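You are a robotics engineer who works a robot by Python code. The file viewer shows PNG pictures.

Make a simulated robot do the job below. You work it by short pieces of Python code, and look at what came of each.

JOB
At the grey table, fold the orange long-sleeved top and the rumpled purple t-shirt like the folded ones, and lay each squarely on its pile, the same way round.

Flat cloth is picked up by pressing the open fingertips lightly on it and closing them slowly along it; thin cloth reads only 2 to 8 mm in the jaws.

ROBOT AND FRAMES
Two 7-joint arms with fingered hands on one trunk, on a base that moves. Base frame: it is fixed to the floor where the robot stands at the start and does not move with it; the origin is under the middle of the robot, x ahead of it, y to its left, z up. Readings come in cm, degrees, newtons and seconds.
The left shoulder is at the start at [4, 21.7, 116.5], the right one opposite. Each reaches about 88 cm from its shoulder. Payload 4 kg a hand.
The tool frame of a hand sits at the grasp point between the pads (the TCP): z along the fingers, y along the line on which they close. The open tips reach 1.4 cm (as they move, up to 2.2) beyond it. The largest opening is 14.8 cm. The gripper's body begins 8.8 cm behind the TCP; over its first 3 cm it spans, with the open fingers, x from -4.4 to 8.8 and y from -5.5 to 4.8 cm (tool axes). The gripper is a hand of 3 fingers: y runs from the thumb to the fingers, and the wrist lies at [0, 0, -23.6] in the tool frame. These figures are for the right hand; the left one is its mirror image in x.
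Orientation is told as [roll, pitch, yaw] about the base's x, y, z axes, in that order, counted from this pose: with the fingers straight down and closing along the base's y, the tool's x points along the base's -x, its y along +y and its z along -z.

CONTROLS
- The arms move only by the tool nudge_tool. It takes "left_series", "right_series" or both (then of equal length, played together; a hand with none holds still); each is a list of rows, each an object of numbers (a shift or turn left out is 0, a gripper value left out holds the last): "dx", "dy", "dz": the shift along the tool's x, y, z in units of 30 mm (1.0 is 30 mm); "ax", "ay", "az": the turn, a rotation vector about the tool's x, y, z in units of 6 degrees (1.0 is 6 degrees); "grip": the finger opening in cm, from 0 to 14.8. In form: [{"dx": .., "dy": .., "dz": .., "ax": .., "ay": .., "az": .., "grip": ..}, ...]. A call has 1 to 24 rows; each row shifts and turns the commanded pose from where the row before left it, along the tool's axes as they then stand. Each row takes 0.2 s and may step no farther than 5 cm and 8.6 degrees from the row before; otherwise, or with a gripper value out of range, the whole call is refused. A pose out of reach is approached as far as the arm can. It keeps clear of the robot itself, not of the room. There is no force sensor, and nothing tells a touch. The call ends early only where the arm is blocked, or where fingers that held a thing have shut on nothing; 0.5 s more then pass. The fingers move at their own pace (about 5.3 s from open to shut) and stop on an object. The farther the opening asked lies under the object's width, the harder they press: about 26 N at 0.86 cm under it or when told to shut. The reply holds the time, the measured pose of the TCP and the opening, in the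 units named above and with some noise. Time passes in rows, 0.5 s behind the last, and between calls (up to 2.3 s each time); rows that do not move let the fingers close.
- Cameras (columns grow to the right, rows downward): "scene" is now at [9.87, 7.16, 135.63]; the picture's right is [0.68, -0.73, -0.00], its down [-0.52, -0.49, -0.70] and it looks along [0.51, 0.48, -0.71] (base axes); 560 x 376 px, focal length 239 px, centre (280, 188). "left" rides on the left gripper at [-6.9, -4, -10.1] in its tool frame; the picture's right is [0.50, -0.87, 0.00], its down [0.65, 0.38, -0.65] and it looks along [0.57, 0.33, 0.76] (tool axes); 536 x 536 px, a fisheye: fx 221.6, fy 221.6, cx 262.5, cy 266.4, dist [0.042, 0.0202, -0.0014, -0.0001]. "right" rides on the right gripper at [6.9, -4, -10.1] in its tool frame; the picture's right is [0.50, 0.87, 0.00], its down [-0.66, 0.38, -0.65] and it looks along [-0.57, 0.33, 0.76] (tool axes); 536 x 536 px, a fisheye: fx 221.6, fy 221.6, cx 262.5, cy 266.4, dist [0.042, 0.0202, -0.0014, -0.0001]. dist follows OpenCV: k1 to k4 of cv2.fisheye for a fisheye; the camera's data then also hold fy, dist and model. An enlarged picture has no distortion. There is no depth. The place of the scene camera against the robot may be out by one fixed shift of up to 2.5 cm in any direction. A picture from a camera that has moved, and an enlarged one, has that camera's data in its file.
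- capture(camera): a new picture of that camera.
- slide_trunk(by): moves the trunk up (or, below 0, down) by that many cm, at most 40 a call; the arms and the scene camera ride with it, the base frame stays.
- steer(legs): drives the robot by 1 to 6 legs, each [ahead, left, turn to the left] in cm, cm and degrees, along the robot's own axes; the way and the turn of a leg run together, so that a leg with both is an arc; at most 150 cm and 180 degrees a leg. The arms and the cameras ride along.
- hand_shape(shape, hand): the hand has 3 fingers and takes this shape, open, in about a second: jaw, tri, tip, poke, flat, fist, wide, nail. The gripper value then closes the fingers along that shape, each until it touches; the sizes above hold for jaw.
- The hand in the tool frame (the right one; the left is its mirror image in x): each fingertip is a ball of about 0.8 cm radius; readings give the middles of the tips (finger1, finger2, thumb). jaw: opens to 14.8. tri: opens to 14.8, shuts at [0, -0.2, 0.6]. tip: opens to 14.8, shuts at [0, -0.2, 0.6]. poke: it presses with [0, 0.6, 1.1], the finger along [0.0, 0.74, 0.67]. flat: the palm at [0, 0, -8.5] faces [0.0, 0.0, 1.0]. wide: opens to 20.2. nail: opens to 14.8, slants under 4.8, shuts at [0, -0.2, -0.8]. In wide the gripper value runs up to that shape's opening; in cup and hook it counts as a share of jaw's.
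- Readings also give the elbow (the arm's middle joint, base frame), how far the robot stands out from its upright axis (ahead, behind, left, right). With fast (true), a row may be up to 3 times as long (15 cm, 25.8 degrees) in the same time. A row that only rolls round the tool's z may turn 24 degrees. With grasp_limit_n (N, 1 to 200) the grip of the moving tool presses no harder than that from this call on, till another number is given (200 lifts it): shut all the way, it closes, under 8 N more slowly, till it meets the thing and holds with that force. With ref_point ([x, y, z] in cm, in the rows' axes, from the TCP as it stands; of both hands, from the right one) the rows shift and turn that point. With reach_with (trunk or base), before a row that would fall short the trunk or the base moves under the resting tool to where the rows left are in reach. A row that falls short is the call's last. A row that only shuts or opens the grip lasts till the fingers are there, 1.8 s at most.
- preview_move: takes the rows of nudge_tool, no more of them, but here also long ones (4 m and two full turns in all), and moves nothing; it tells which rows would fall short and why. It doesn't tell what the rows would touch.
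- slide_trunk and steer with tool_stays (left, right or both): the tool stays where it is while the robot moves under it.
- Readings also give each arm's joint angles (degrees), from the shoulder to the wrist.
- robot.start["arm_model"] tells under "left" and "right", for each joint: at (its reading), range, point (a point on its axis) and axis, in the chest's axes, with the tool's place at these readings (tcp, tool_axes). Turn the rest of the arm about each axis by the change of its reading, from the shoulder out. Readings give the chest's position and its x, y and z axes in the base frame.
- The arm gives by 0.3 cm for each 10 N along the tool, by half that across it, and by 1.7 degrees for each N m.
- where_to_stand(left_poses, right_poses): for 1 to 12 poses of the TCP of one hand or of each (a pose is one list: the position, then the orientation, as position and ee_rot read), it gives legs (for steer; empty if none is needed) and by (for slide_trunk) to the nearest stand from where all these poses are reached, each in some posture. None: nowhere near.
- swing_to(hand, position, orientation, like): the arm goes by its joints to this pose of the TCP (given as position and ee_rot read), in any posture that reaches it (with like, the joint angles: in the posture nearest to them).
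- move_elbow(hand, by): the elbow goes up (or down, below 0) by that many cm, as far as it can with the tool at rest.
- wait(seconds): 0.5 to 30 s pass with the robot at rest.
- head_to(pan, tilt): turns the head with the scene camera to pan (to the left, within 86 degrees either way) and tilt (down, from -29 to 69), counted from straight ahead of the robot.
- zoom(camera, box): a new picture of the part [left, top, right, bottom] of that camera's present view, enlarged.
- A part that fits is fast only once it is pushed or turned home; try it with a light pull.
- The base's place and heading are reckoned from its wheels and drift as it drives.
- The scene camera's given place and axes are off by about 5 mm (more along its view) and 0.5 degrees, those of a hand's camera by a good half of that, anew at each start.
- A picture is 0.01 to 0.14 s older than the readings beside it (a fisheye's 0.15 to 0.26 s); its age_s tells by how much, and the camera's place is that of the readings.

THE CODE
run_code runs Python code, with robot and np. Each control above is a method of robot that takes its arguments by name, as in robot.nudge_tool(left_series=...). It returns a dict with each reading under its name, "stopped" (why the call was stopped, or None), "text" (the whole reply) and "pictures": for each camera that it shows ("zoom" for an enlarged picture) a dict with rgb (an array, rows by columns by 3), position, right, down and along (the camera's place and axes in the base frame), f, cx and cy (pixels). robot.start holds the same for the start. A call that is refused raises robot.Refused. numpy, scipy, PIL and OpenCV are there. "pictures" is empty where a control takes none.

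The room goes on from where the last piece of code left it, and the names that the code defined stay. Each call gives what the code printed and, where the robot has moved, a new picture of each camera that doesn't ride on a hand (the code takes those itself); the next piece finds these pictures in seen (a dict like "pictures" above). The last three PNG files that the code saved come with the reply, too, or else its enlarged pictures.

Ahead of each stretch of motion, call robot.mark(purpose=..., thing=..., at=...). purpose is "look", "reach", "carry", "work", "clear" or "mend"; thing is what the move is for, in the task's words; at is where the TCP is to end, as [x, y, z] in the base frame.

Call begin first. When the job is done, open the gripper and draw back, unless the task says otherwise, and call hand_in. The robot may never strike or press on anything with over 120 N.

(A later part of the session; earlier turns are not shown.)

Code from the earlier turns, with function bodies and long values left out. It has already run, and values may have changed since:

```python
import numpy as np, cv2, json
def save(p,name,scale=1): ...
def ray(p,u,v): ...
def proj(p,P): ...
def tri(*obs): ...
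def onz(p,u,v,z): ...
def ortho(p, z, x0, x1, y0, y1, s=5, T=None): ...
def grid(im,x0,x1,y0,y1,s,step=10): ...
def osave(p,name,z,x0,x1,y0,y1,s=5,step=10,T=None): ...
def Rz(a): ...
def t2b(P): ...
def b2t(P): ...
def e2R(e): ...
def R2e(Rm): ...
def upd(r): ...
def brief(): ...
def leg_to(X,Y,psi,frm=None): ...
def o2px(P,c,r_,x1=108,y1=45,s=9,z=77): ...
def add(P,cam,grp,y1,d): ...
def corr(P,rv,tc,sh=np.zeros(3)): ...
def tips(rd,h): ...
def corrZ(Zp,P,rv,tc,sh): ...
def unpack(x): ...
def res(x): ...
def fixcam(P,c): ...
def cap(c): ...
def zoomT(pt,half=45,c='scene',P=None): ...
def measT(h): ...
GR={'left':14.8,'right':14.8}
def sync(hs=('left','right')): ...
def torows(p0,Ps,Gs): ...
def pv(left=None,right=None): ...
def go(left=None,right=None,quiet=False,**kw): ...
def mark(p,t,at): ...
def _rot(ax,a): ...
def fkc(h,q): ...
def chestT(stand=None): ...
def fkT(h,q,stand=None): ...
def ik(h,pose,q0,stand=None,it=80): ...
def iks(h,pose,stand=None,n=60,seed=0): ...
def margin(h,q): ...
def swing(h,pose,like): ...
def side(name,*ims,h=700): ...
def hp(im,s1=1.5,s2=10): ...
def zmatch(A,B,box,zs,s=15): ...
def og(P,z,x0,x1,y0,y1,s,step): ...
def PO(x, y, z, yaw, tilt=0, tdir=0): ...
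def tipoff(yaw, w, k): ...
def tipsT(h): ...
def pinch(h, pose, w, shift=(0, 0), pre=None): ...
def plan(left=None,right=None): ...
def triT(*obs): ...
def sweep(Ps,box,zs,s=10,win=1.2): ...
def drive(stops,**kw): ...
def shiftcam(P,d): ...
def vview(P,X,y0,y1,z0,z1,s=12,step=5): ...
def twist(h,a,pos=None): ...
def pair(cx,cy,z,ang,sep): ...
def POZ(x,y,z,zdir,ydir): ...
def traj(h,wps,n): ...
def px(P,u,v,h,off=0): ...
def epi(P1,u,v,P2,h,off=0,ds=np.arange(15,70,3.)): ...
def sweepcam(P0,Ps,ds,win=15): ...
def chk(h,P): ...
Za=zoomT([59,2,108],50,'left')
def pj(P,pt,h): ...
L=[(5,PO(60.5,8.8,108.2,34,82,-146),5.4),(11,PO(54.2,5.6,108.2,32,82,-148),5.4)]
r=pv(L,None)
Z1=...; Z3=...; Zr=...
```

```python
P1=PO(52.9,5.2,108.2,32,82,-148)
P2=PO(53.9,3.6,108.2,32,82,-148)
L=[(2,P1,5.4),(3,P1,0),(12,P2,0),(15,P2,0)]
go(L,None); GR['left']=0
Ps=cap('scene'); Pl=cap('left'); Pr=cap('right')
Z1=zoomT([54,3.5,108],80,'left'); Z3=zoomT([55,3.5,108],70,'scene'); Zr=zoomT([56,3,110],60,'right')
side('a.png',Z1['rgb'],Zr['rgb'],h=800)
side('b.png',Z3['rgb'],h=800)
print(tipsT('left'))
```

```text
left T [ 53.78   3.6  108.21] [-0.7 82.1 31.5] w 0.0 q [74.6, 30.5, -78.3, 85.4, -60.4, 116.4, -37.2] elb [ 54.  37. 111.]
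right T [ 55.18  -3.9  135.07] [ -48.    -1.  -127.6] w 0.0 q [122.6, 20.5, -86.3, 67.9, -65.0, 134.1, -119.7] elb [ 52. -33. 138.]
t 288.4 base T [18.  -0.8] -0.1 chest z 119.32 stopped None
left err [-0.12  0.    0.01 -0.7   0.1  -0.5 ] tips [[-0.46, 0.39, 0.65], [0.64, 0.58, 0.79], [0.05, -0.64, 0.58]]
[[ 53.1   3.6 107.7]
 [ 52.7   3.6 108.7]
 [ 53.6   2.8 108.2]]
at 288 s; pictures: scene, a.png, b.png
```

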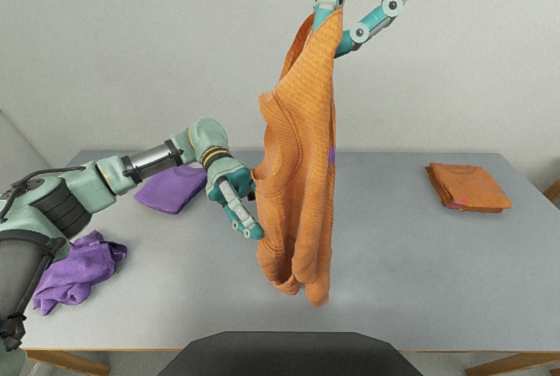

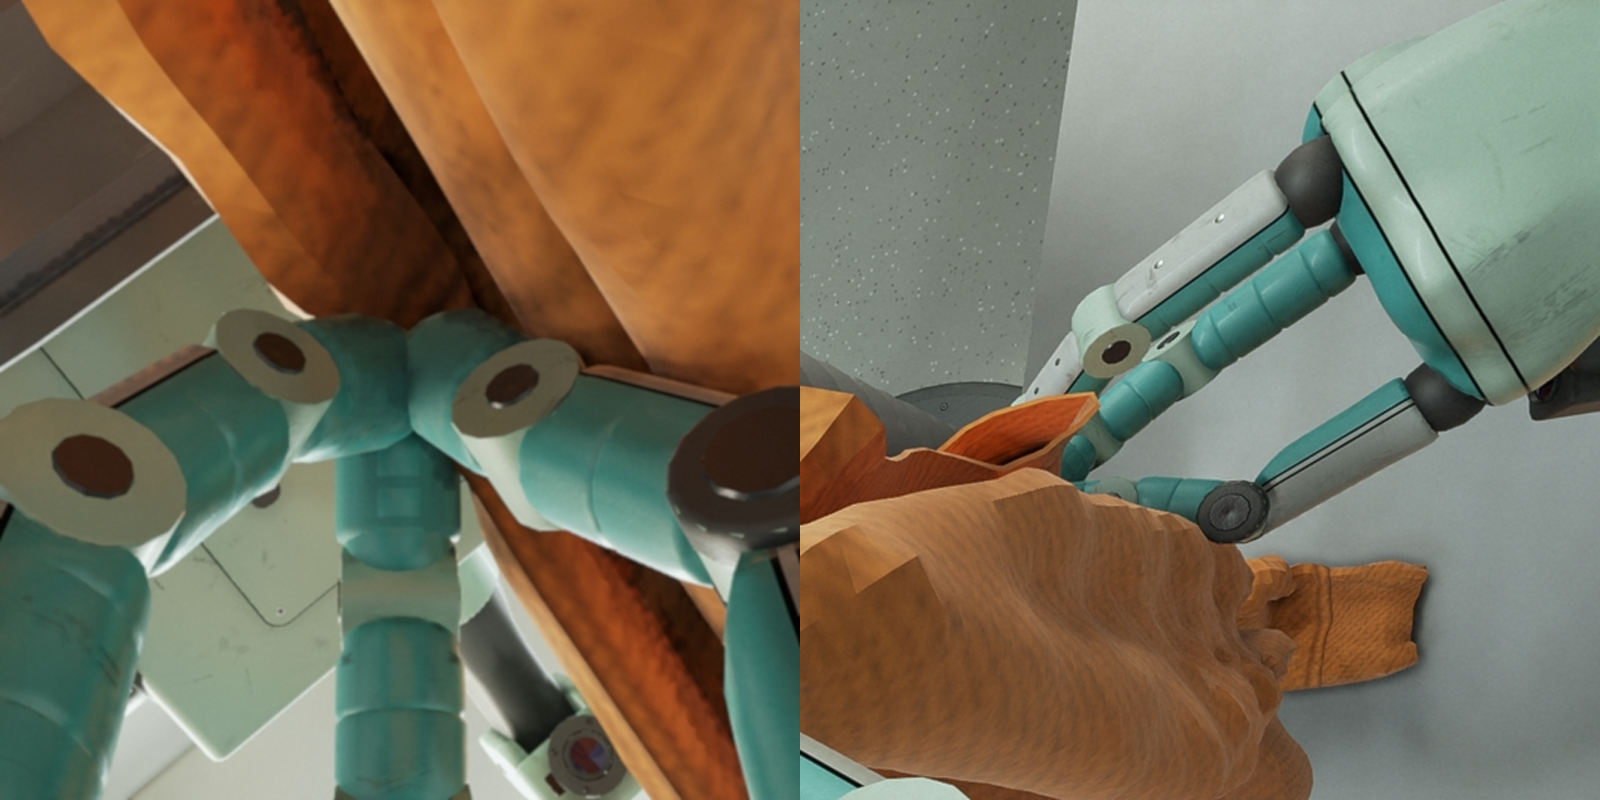

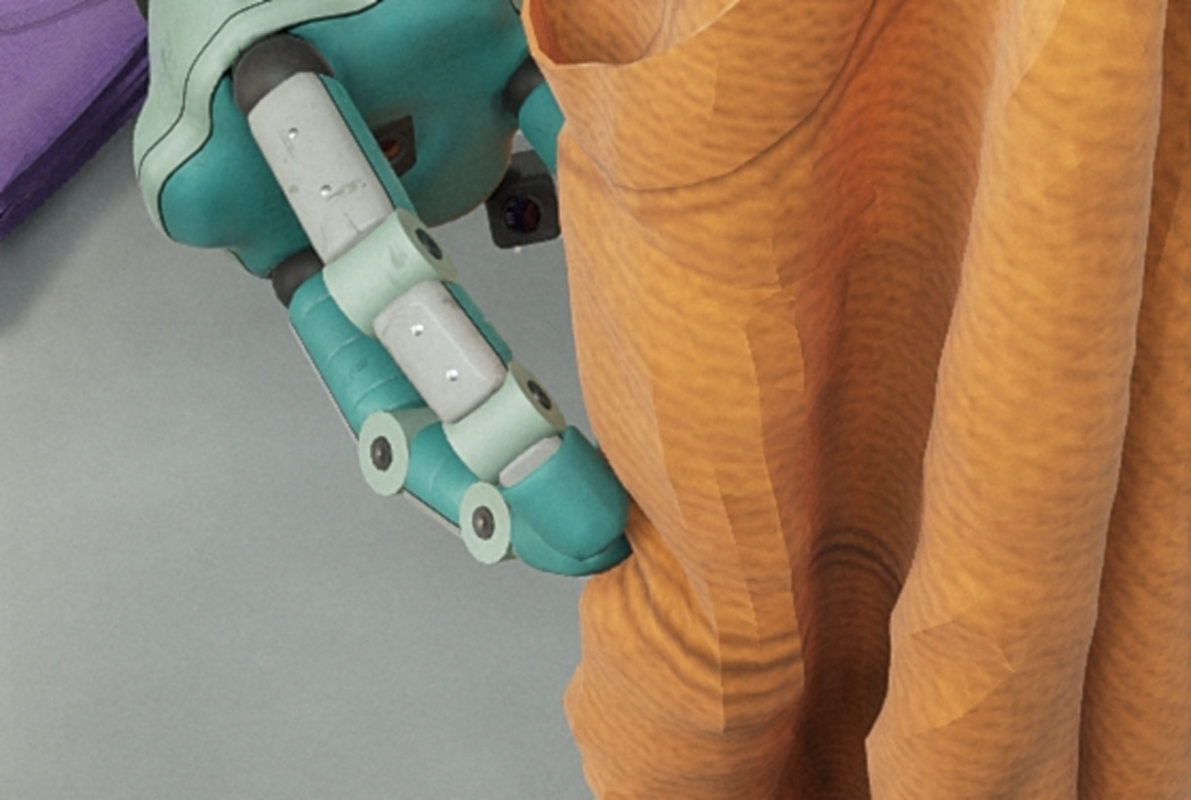

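```python
mark('work','orange top, spread by the shoulders',[59,9,110])
L=[(6,PO(59,8.5,109.5,34,82,-146))]
go(L,None)
Ps=cap('scene'); Pl=cap('left'); Pr=cap('right')
Z1=zoomT([56,5,108],80,'left'); Z3=zoomT([56,5,108],70,'scene'); Zr=zoomT([57,4,110],60,'right')
side('a.png',Z1['rgb'],Zr['rgb'],h=800)
side('b.png',Z3['rgb'],h=800)
print(tipsT('left'))
```

```text
left T [ 58.9    8.62 109.46] [-1.3 82.3 32.7] w 0.0 q [79.1, 31.2, -81.3, 71.2, -68.8, 135.4, -53.5] elb [ 54.  37. 114.]
right T [ 55.18  -3.87 135.06] [ -48.    -1.  -127.6] w 0.0 q [122.6, 20.5, -86.3, 68.0, -65.0, 134.0, -119.6] elb [ 52. -33. 138.]
t 290.1 base T [18.  -0.8] -0.1 chest z 119.32 stopped None
left err [-0.1   0.12 -0.04 -1.3   0.3  -1.3 ] tips [[-0.46, 0.39, 0.65], [0.64, 0.58, 0.79], [0.05, -0.64, 0.58]]
[[ 58.2   8.6 108.9]
 [ 57.9   8.6 110. ]
 [ 58.8   7.8 109.4]]
at 291 s; pictures: scene, a.png, b.png
```

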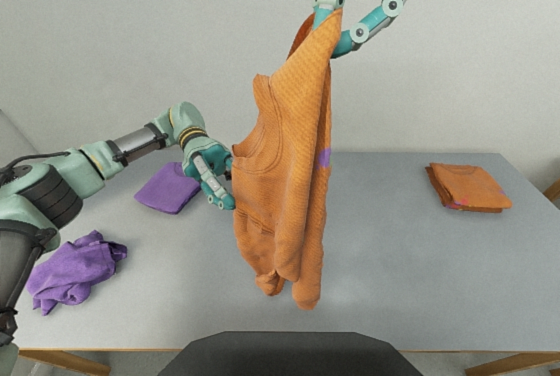

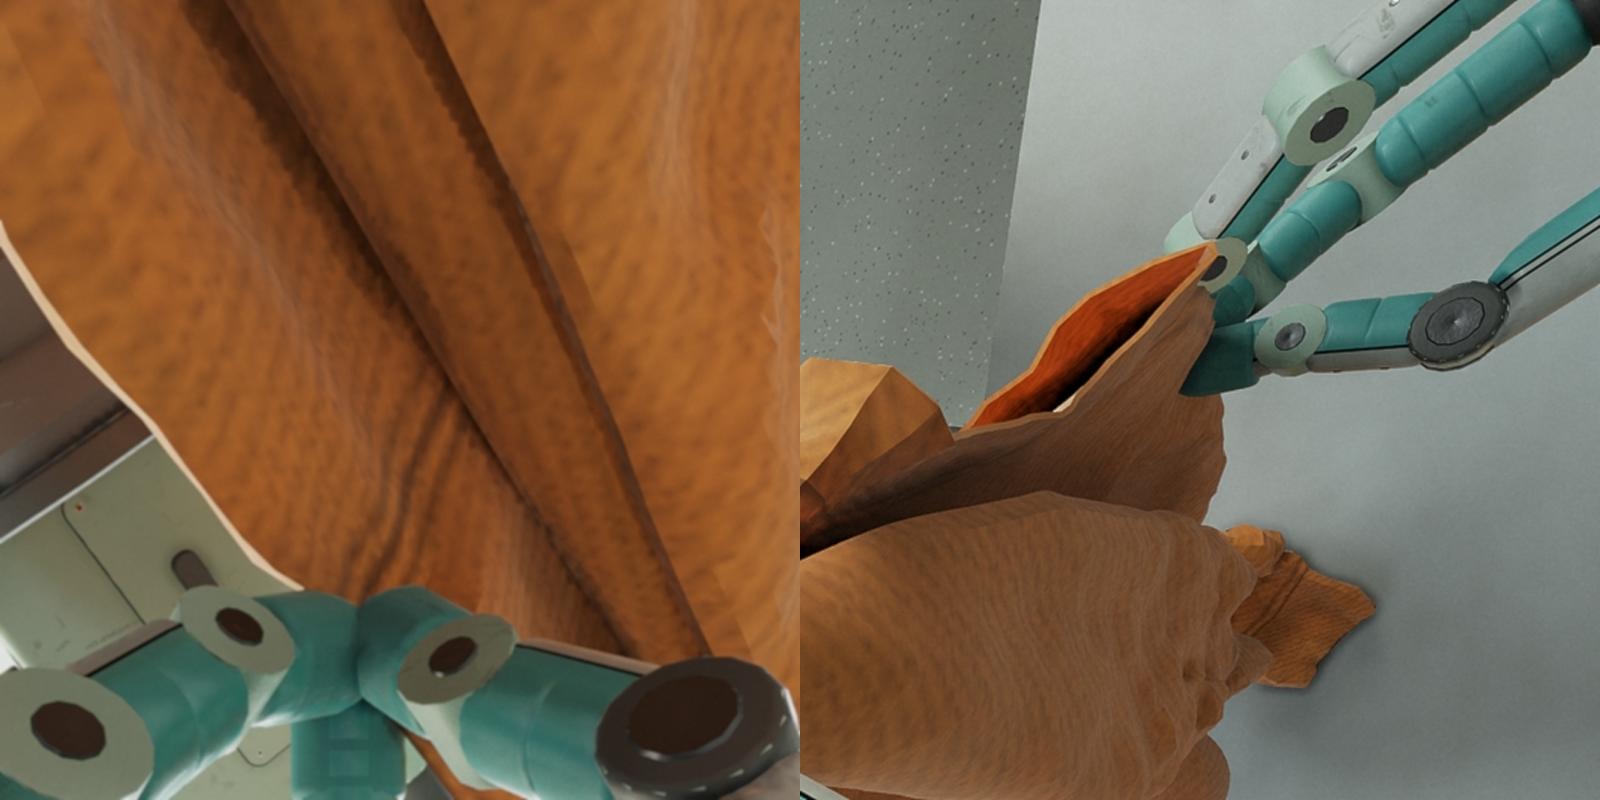

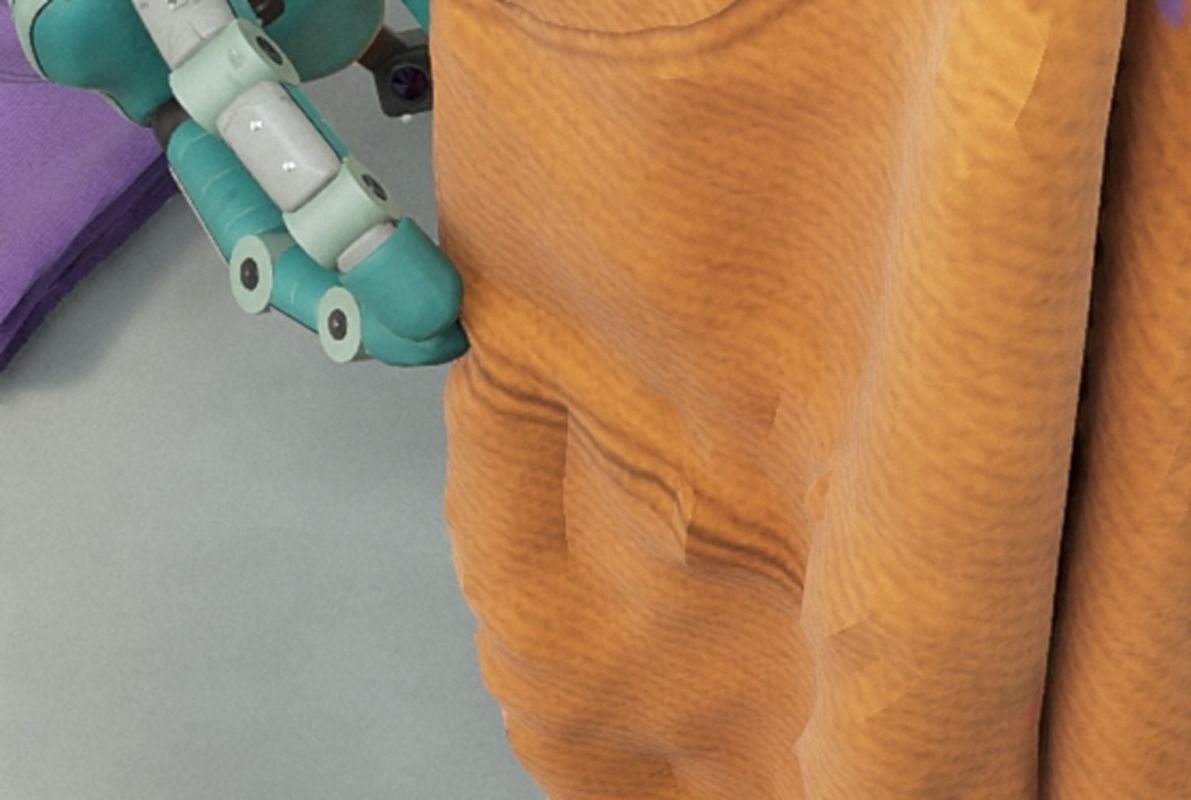

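```python
mark('work','orange top, spread by the shoulders',[78,14,127])
Rr=[(9,PO(62,-8,133,180,45,110)),(18,PO(70,-12,130,140,45,70)),(27,PO(78,-14.2,127,120,45,45))]
L=[(9,PO(64,10,113,55,70,-115)),(18,PO(71,13,120,65,55,-75)),(27,PO(78,14.2,127,60,45,-45))]
r=pv(L,Rr)
if 'every row' in r['text']:
    go(L,Rr)
    robot.wait(seconds=0.5)
    Ps=cap('scene'); Pl=cap('left'); Pr=cap('right')
    Z3=zoomT([78,0,108],130,'scene')
    side('a.png',Pl['rgb'],Pr['rgb'],h=800)
    side('b.png',Z3['rgb'],h=800)
```

```text
left max step 1.5 max turn 4.9
right max step 1.3 max turn 7.2
every row is in reach
left fingertips at the last pose, as now bent (base frame): [[65.2, 45.6, 126.3], [64.9, 44.4, 126.1], [65.8, 45.2, 127.0]]
right fingertips at the last pose, as now bent (base frame): [[77.3, 19.5, 126.2], [76.5, 20.1, 126.2], [77.6, 20.6, 127.2]]
left T [ 77.82  14.31 126.91] [-43.9  10.5  56. ] w 0.0 q [113.7, 43.8, -80.4, 90.1, -101.0, 83.6, -2.1] elb [ 48.  44. 131.]
right T [ 78.1  -14.14 127.03] [-43.7 -10.3 124.3] w 0.0 q [129.4, 40.1, -106.2, 89.3, -80.8, 65.3, 0.1] elb [ 46. -44. 138.]
t 297.3 base T [18.  -0.8] -0.1 chest z 119.25 stopped None
left err [-0.18  0.11 -0.09  0.11 -0.05  0.27] tips [[-0.37, 0.42, 0.61], [0.7, 0.67, 0.76], [0.02, -0.55, 0.56]]
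right err [0.1  0.06 0.03 0.31 0.25 0.03] tips [[0.49, 0.34, 0.7], [-0.53, 0.5, 0.8], [-0.01, -0.97, 0.65]]
at 298 s; pictures: scene, a.png, b.png
```

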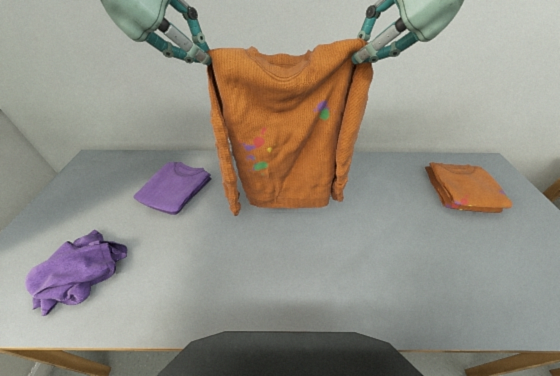

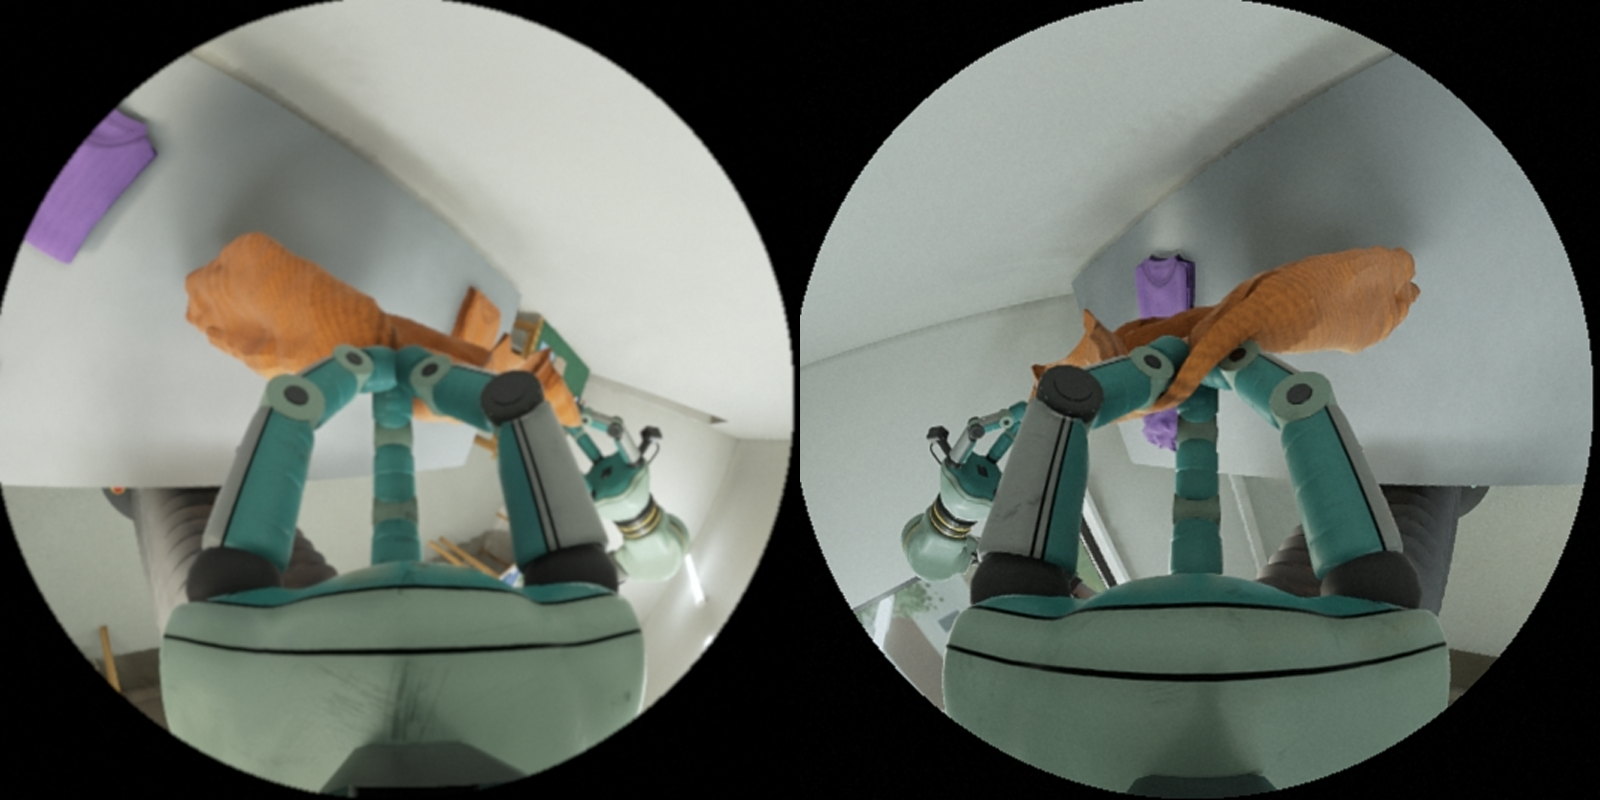

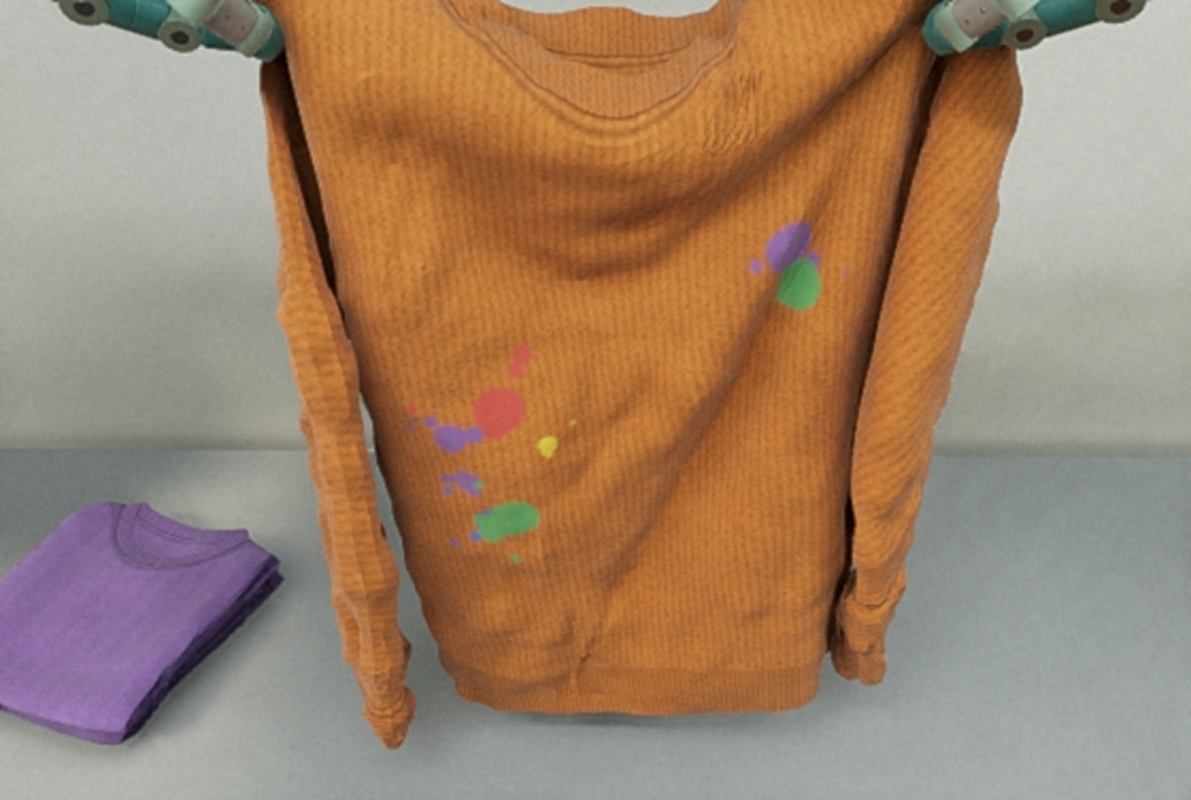

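```python
mark('work','orange top, lay flat back up',[46,14,81.5])
def sym(x,y,z,yaw,tilt,td,cy=0):
    return PO(x,cy+y,z,yaw,tilt,td),PO(x,cy-y,z,180-yaw,tilt,-td)
W=[(6,(88,14.3,127,60,50,-35)),(9,(91.5,14.4,125.5,60,53,-30)),(12,(90,14.5,121,60,52,-32)),(22,(75,14.6,107,64,40,-48)),(32,(60,14.7,93,70,30,-70)),(40,(49,14.7,83.5,75,25,-88)),(43,(46,14.7,81.5,75,25,-90))]
L=[(n,sym(*p)[0]) for n,p in W]; Rr=[(n,sym(*p)[1]) for n,p in W]
r=pv(L,Rr)
if 'every row' in r['text']:
    go(L,Rr)
    Ps=cap('scene'); Pl=cap('left'); Pr=cap('right')
    side('a.png',Pl['rgb'],Pr['rgb'],h=800)
    side('b.png',og(Ps,78.6,38,98,-35,35,14,5),h=840)
```

```text
left max step 2.2 max turn 2.2
right max step 2.2 max turn 2.2
every row is in reach
left fingertips at the last pose, as now bent (base frame): [[35.3, 32.5, 80.7], [35.2, 31.4, 80.9], [36.2, 32.3, 81.0]]
right fingertips at the last pose, as now bent (base frame): [[48.0, 5.4, 80.6], [47.3, 6.1, 80.9], [48.8, 6.6, 81.0]]
left T [45.82 14.76 81.52] [-7.1 24.2 73.7] w 0.0 q [62.6, 61.6, -99.3, 140.1, -138.7, 64.0, 49.6] elb [ 40.  51. 110.]
right T [ 46.13 -14.72  81.5 ] [ -7.1 -24.  106.3] w 0.0 q [80.8, 53.1, -122.2, 140.1, -143.1, 53.3, 67.8] elb [ 45. -50. 114.]
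t 308.9 base T [18.  -0.8] -0.1 chest z 119.25 stopped None
left err [-0.18  0.06  0.02 -0.22  0.11  0.17] tips [[-0.27, 0.46, 0.6], [0.7, 0.59, 0.83], [0.01, -0.51, 0.57]]
right err [ 0.13 -0.02  0.   -0.22  0.09 -0.17] tips [[0.49, 0.34, 0.7], [-0.53, 0.5, 0.8], [-0.01, -0.97, 0.65]]
at 309 s; pictures: scene, a.png, b.png
```

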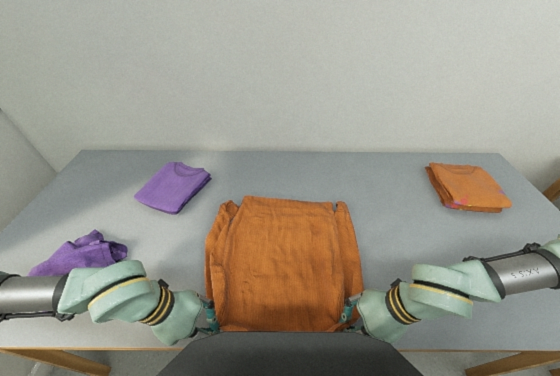

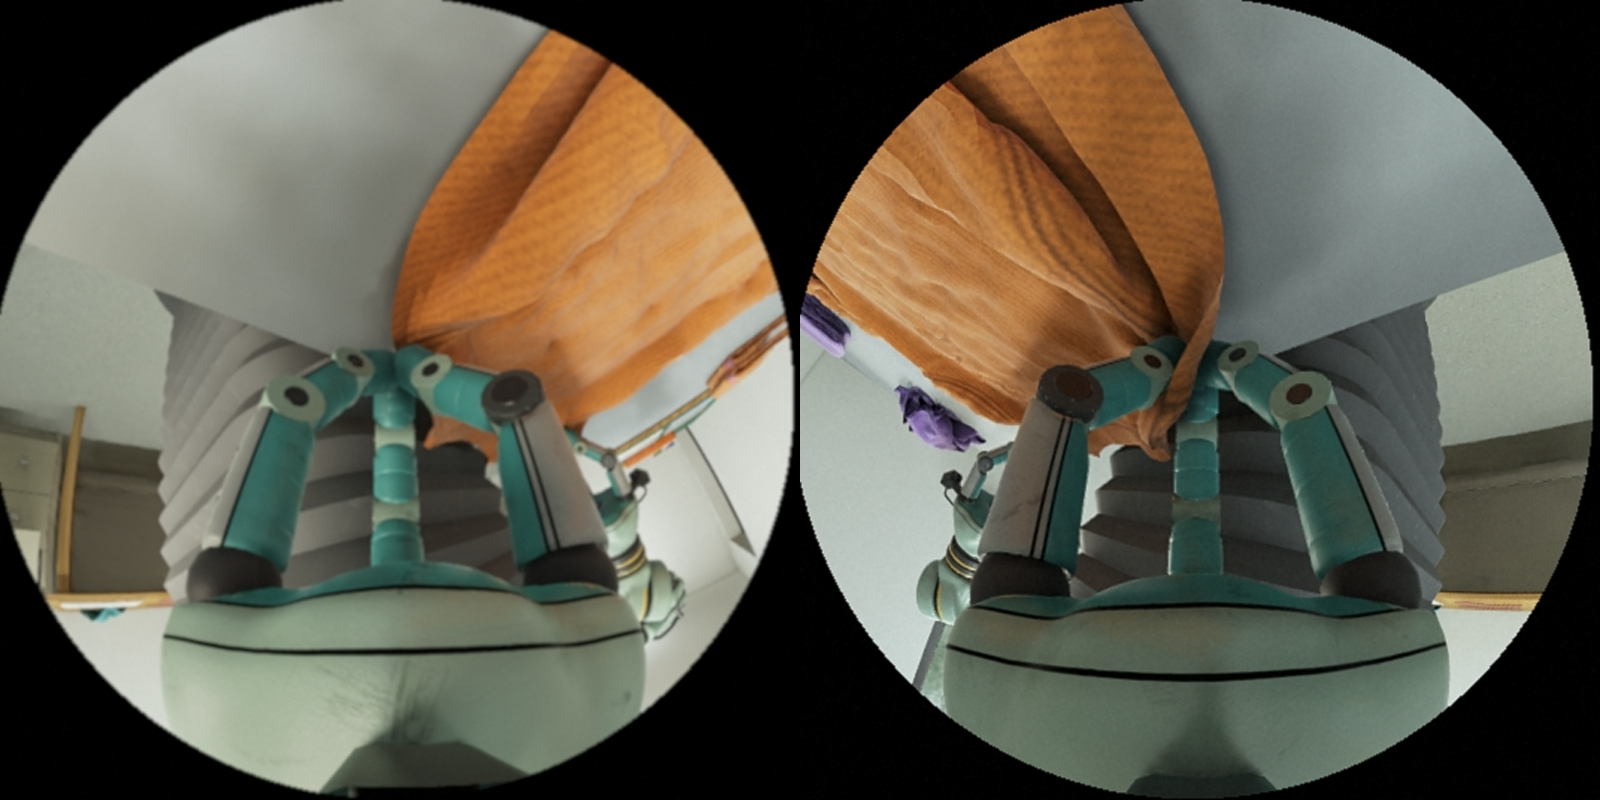

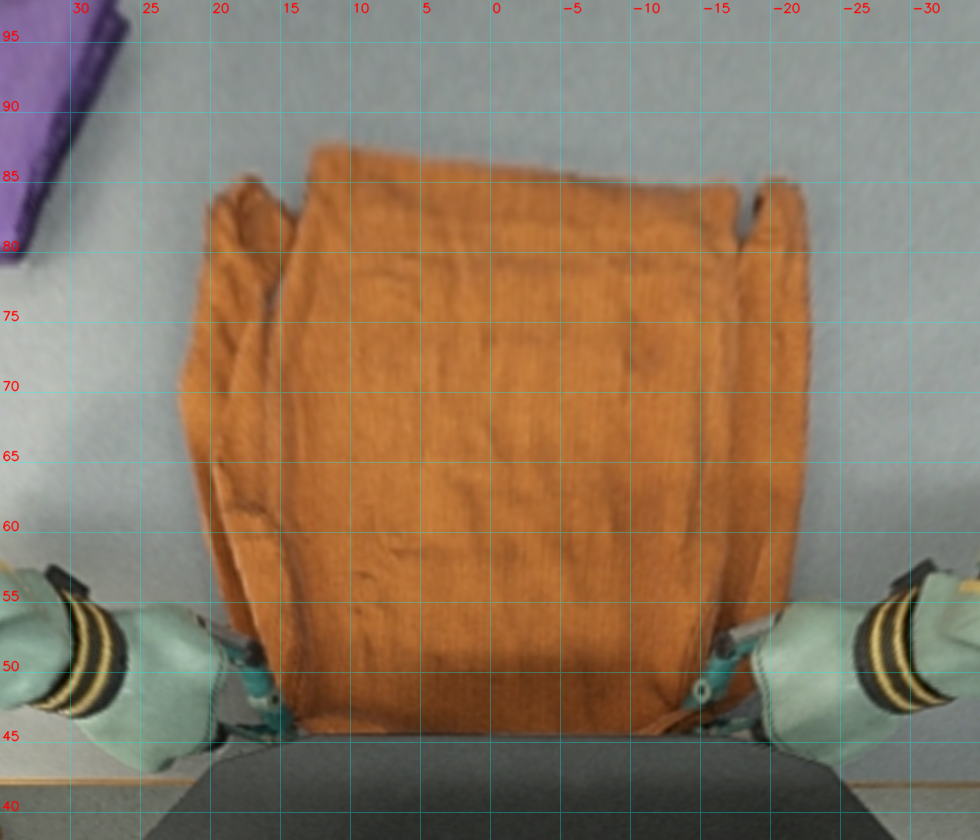

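```python
Za=zoomT([66,17,78.6],75,'scene'); Zb=zoomT([66,-17,78.6],75,'scene')
side('a.png',og(Za,78.8,44,90,4,28,20,5),og(Zb,78.8,44,90,-28,-4,20,5),h=920)
Zl=zoomT([58,16,79],120,'left'); Zr=zoomT([58,-17,79],120,'right')
side('b.png',Zl['rgb'],Zr['rgb'],h=800)
Zl2=zoomT([44,0,79],90,'left'); Zr2=zoomT([44,0,79],90,'right')
side('c.png',Zl2['rgb'],Zr2['rgb'],h=700)
```

```text
at 313 s; pictures: a.png, b.png, c.png
```

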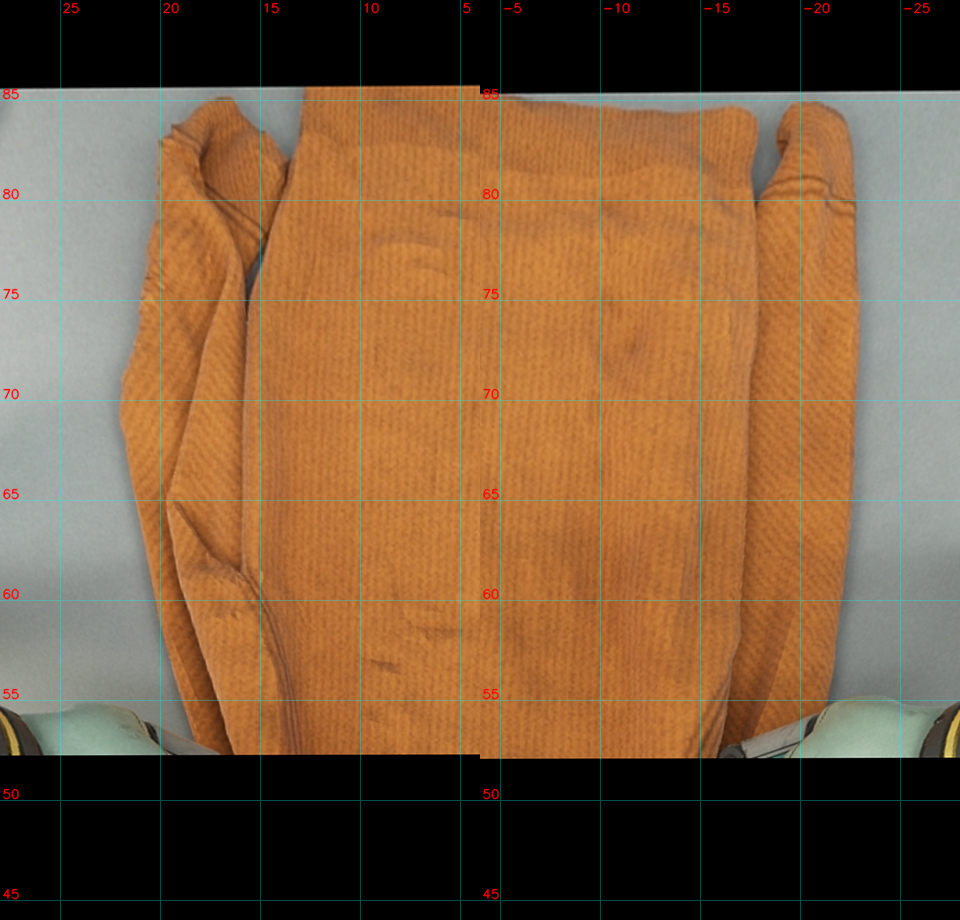

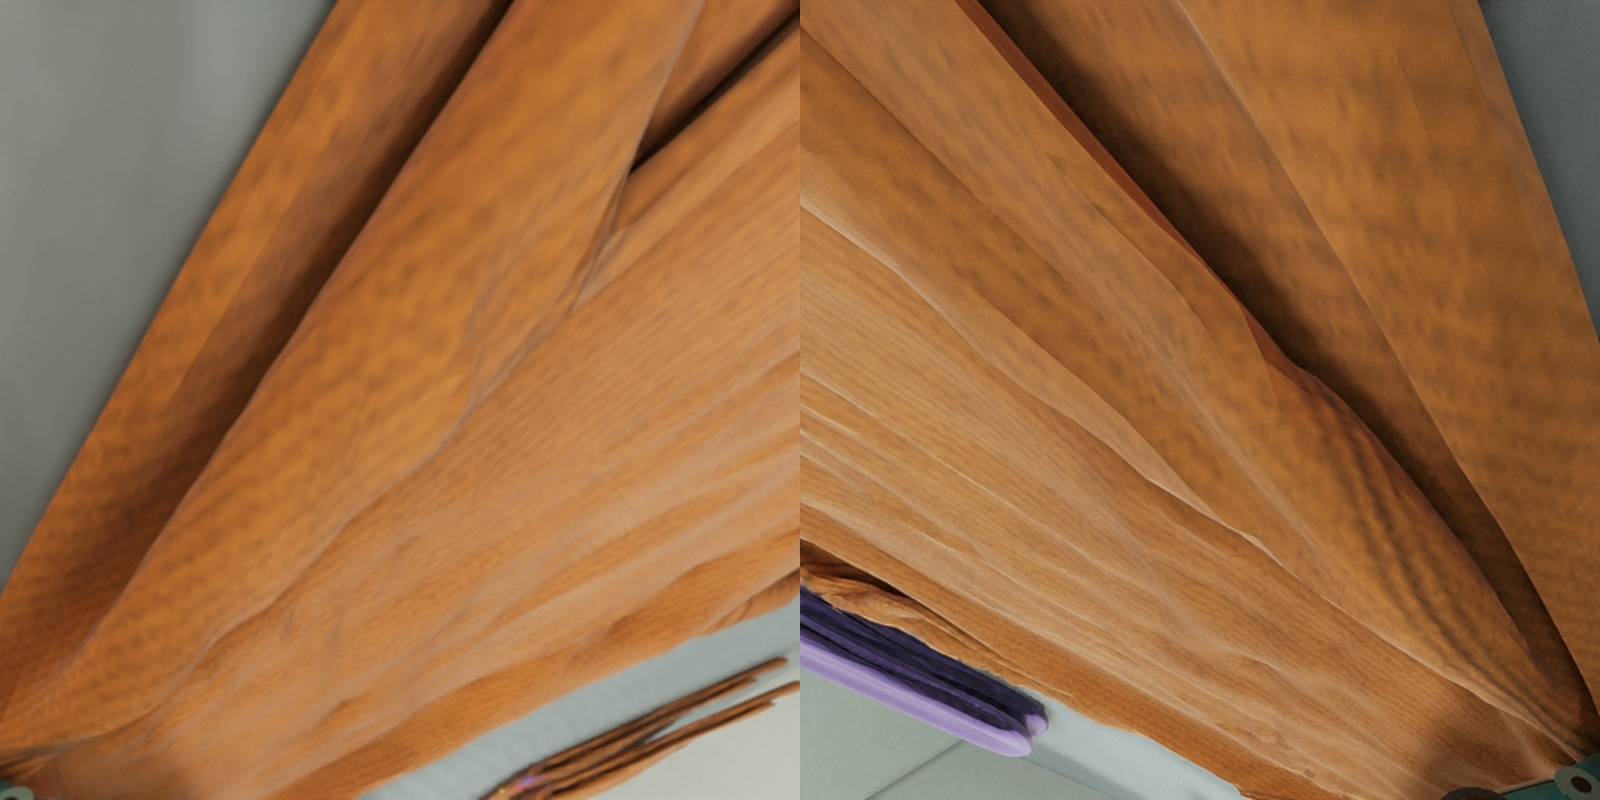

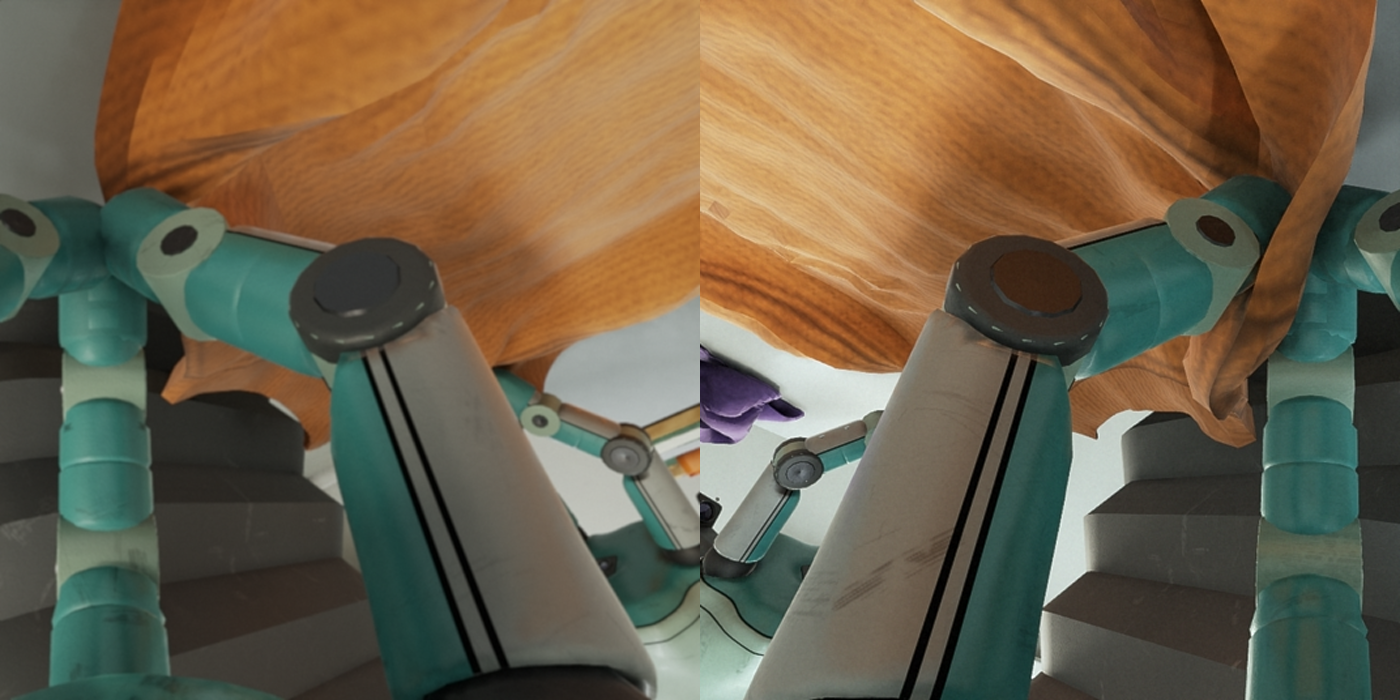

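```python
print('L corner',triT(px(Zl2,164,399,700),px(Zr2,1097,438,700,700)))
print('R corner',triT(px(Zl2,308,446,700),px(Zr2,1254,441,700,700)))
for z in [78.5,79.5]:
    print(z,b2t(onz(Zl2,164*536/700,399*536/700,z)).round(1),b2t(onz(Zr2,554*536/700,441*536/700,z)).round(1))
cy=-0.5
L=[(2,PO(46,14.4,82,75,25,-90)),(7,PO(45.7,9.3,86,75,32,-90)),(13,PO(45.6,3.3,81,75,38,-90))]
Rr=[(2,PO(46,-14.4,82,105,25,90)),(7,PO(46.5,-10.2,85.3,105,32,90)),(13,PO(47,-4.8,81,105,38,90))]
r=pv(L,Rr)
```

```text
L corner (array([40.6,  5.4, 80.6]), [0.22, 0.22])
R corner (array([40.1, -6.1, 81.3]), [0.25, 0.25])
78.5 [38.2  0.8 78.5] [34.9  2.  78.5]
79.5 [39.5  3.1 79.5] [36.6 -0.7 79.5]
left max step 1.8 max turn 1.8
right max step 1.6 max turn 1.8
every row is in reach
left fingertips at the last pose, as now bent (base frame): [[39.6, 21.7, 80.2], [39.7, 20.7, 80.7], [40.6, 21.7, 80.6]]
right fingertips at the last pose, as now bent (base frame): [[44.7, 15.0, 80.1], [44.1, 15.6, 80.6], [45.5, 16.1, 80.6]]
at 315 s; pictures: scene
```

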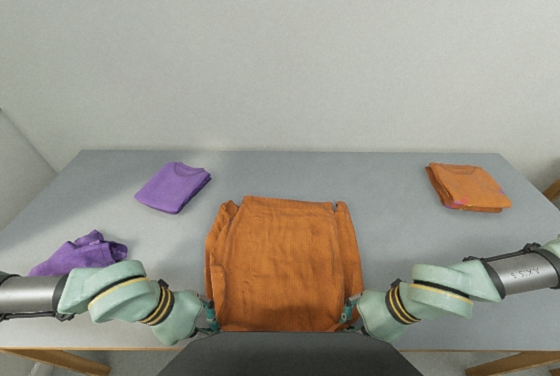

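```python
mark('work','orange top, fold the shoulders in',[45.6,3.3,81])
go(L,Rr)
Ps=cap('scene'); Pl=cap('left'); Pr=cap('right')
side('a.png',Pl['rgb'],Pr['rgb'],h=800)
side('b.png',og(Ps,78.6,38,98,-35,35,14,5),h=840)
```

```text
left T [45.42  3.37 80.96] [-11.2  36.5  71.3] w 0.0 q [53.8, 47.6, -95.2, 136.6, -146.4, 56.8, 61.7] elb [ 44.  46. 103.]
right T [47.14 -4.87 80.97] [-11.6 -36.3 109. ] w 0.0 q [69.8, 43.4, -113.2, 133.8, -147.6, 44.5, 76.5] elb [ 48. -46. 108.]
t 318.8 base T [18.  -0.8] -0.1 chest z 119.3 stopped None
left err [-0.18  0.07 -0.04  0.23  0.01  0.08] tips [[-0.27, 0.46, 0.6], [0.77, 0.58, 0.84], [0.01, -0.51, 0.57]]
right err [ 0.14 -0.07 -0.03 -0.17  0.19  0.22] tips [[0.49, 0.34, 0.7], [-0.53, 0.5, 0.8], [-0.01, -0.97, 0.65]]
at 319 s; pictures: scene, a.png, b.png
```

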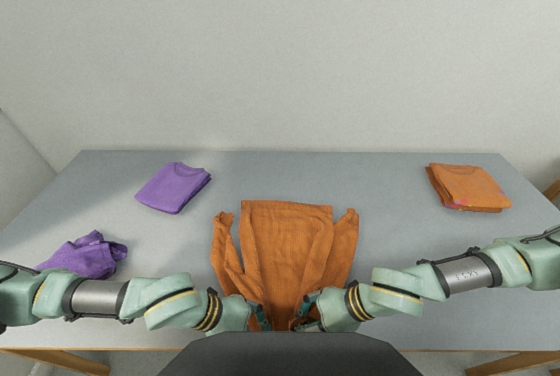

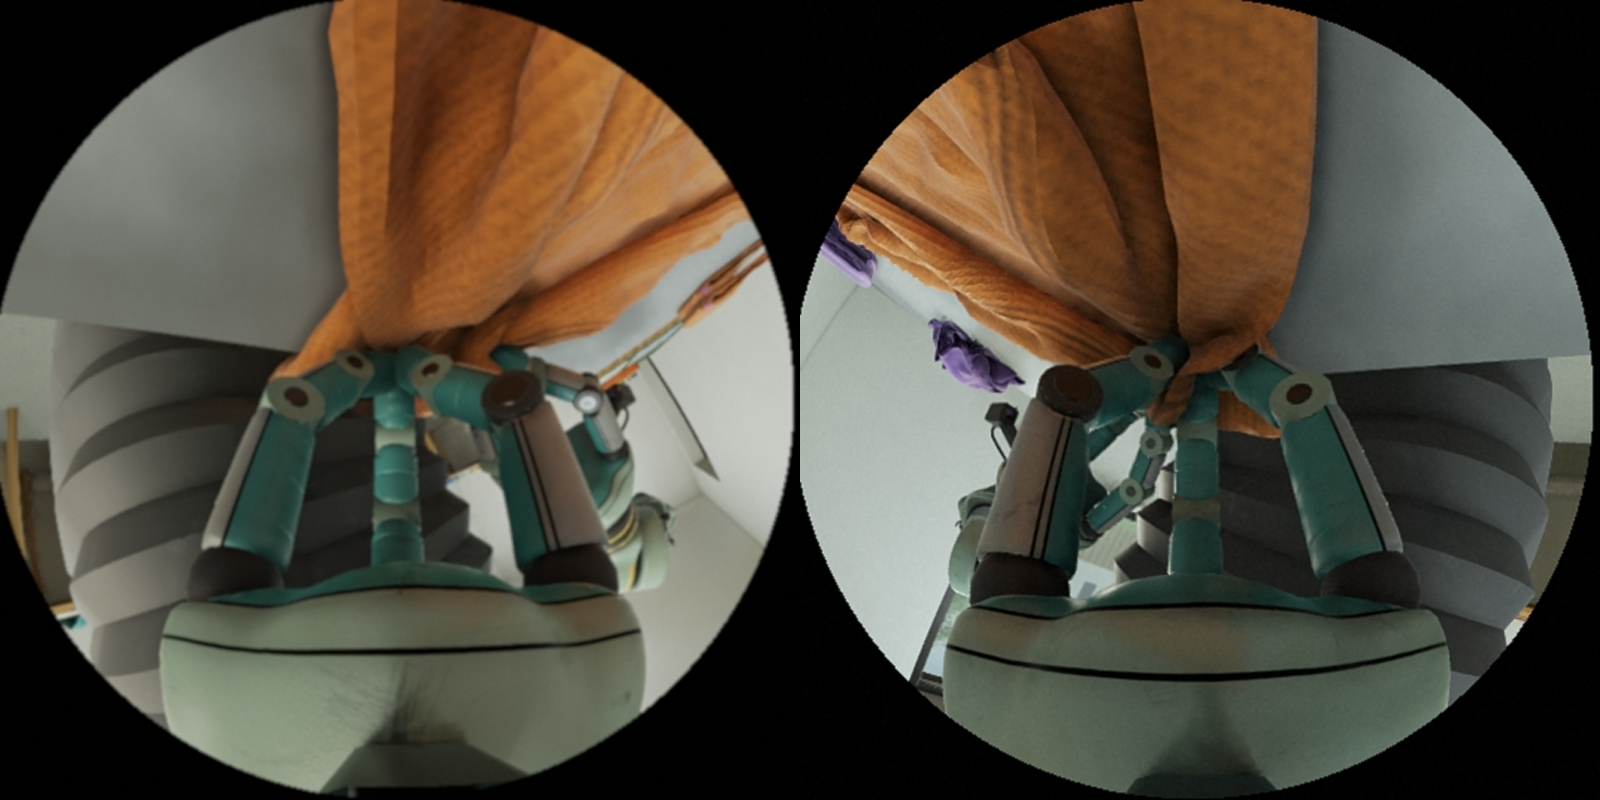

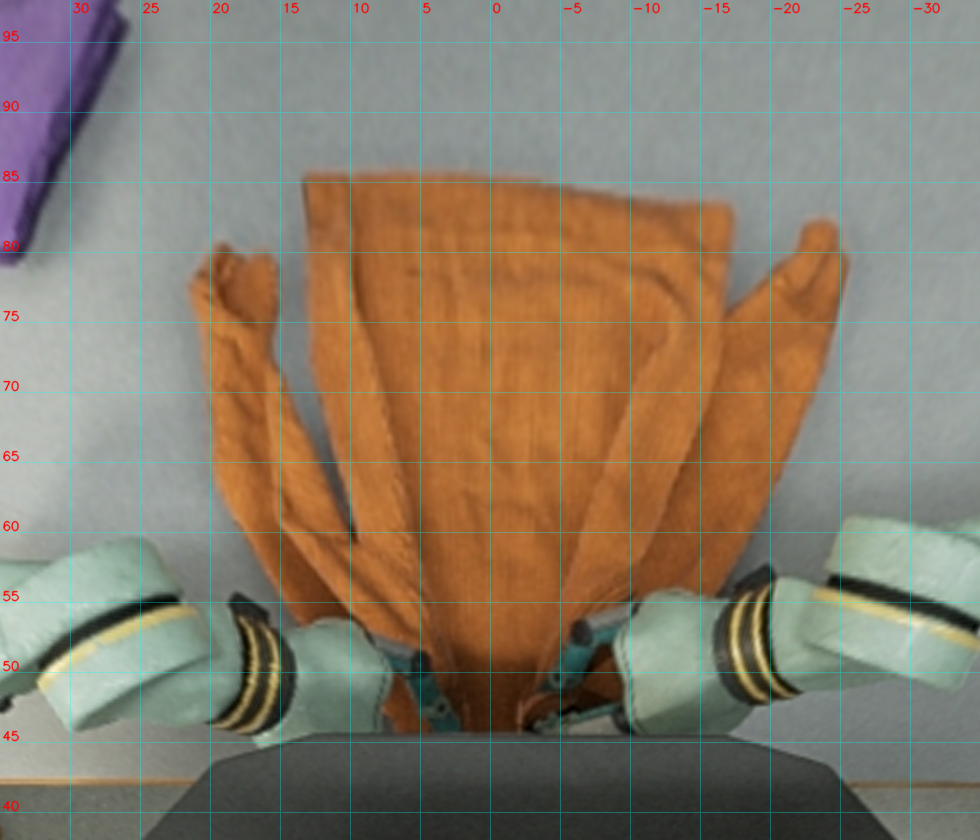

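```python
mark('clear','orange top shoulders',[48,8,90])
L=[(1,PO(45.6,3.3,81,75,38,-90),3.5),(7,PO(45.6,3.5,81.6,75,38,-90),3.5),(12,PO(47,7,88,78,34,-90),3.5)]
Rr=[(1,PO(47,-4.8,81,105,38,90),3.5),(7,PO(47,-5,81.6,105,38,90),3.5),(12,PO(48,-8.5,88,102,34,90),3.5)]
r=pv(L,Rr)
if 'every row' in r['text']:
    go(L,Rr,quiet=True)
    Pl0=cap('left'); Pr0=cap('right')
    mark('reach','orange top hem corners',[81,12,91])
    L=[(8,PO(60,12,93,125,15,-70)),(17,PO(80,12.5,92,180,0,0),3.6)]
    Rr=[(8,PO(60,-14,93,55,15,70)),(17,PO(79,-16,92,0,0,0),3.6)]
    r=pv(L,Rr)
    if 'every row' in r['text']:
        go(L,Rr)
    Ps=cap('scene'); Pl=cap('left'); Pr=cap('right')
    side('a.png',Pl0['rgb'],Pr0['rgb'],h=700)
    side('b.png',og(Ps,78.6,38,98,-35,35,14,5),h=840)
    side('c.png',Pl['rgb'],Pr['rgb'],h=700)
```

```text
left max step 2.2 max turn 1.5
right max step 2.1 max turn 1.5
every row is in reach
left fingertips at the last pose, as now bent (base frame): [[39.3, 25.7, 87.2], [39.5, 24.7, 87.7], [40.3, 25.7, 87.5]]
right fingertips at the last pose, as now bent (base frame): [[47.1, 12.0, 87.1], [46.5, 12.7, 87.6], [48.0, 13.1, 87.5]]
left max step 2.7 max turn 7.7
right max step 2.6 max turn 7.7
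every row is in reach
left fingertips at the last pose, as now bent (base frame): [[66.0, 42.5, 91.4], [70.1, 44.4, 91.4], [66.4, 47.0, 91.4]]
right fingertips at the last pose, as now bent (base frame): [[76.1, 18.5, 91.5], [80.2, 20.3, 91.5], [79.8, 15.9, 91.5]]
left T [79.9  12.59 91.93] [  0.    0.1 179.9] w 3.58 q [86.0, 19.6, -88.8, 64.3, -127.5, 106.7, 100.8] elb [ 57.  30. 117.]
right T [ 79.19 -16.02  92.  ] [0.1 0.1 0.2] w 3.54 q [95.4, 20.7, -108.3, 67.3, -106.1, 91.6, 107.0] elb [ 57. -33. 122.]
t 328.4 base T [18.  -0.8] -0.1 chest z 119.24 stopped None
left err [-0.1   0.09 -0.07  0.    0.1  -0.1 ] tips [[-2.23, 1.3, 0.57], [2.18, 1.31, 0.64], [0.0, -2.67, 0.6]]
right err [ 0.19 -0.02  0.    0.1   0.1   0.2 ] tips [[2.21, 1.23, 0.62], [-2.17, 1.32, 0.66], [0.07, -2.62, 0.62]]
at 328 s; pictures: scene, a.png, b.png, c.png
```

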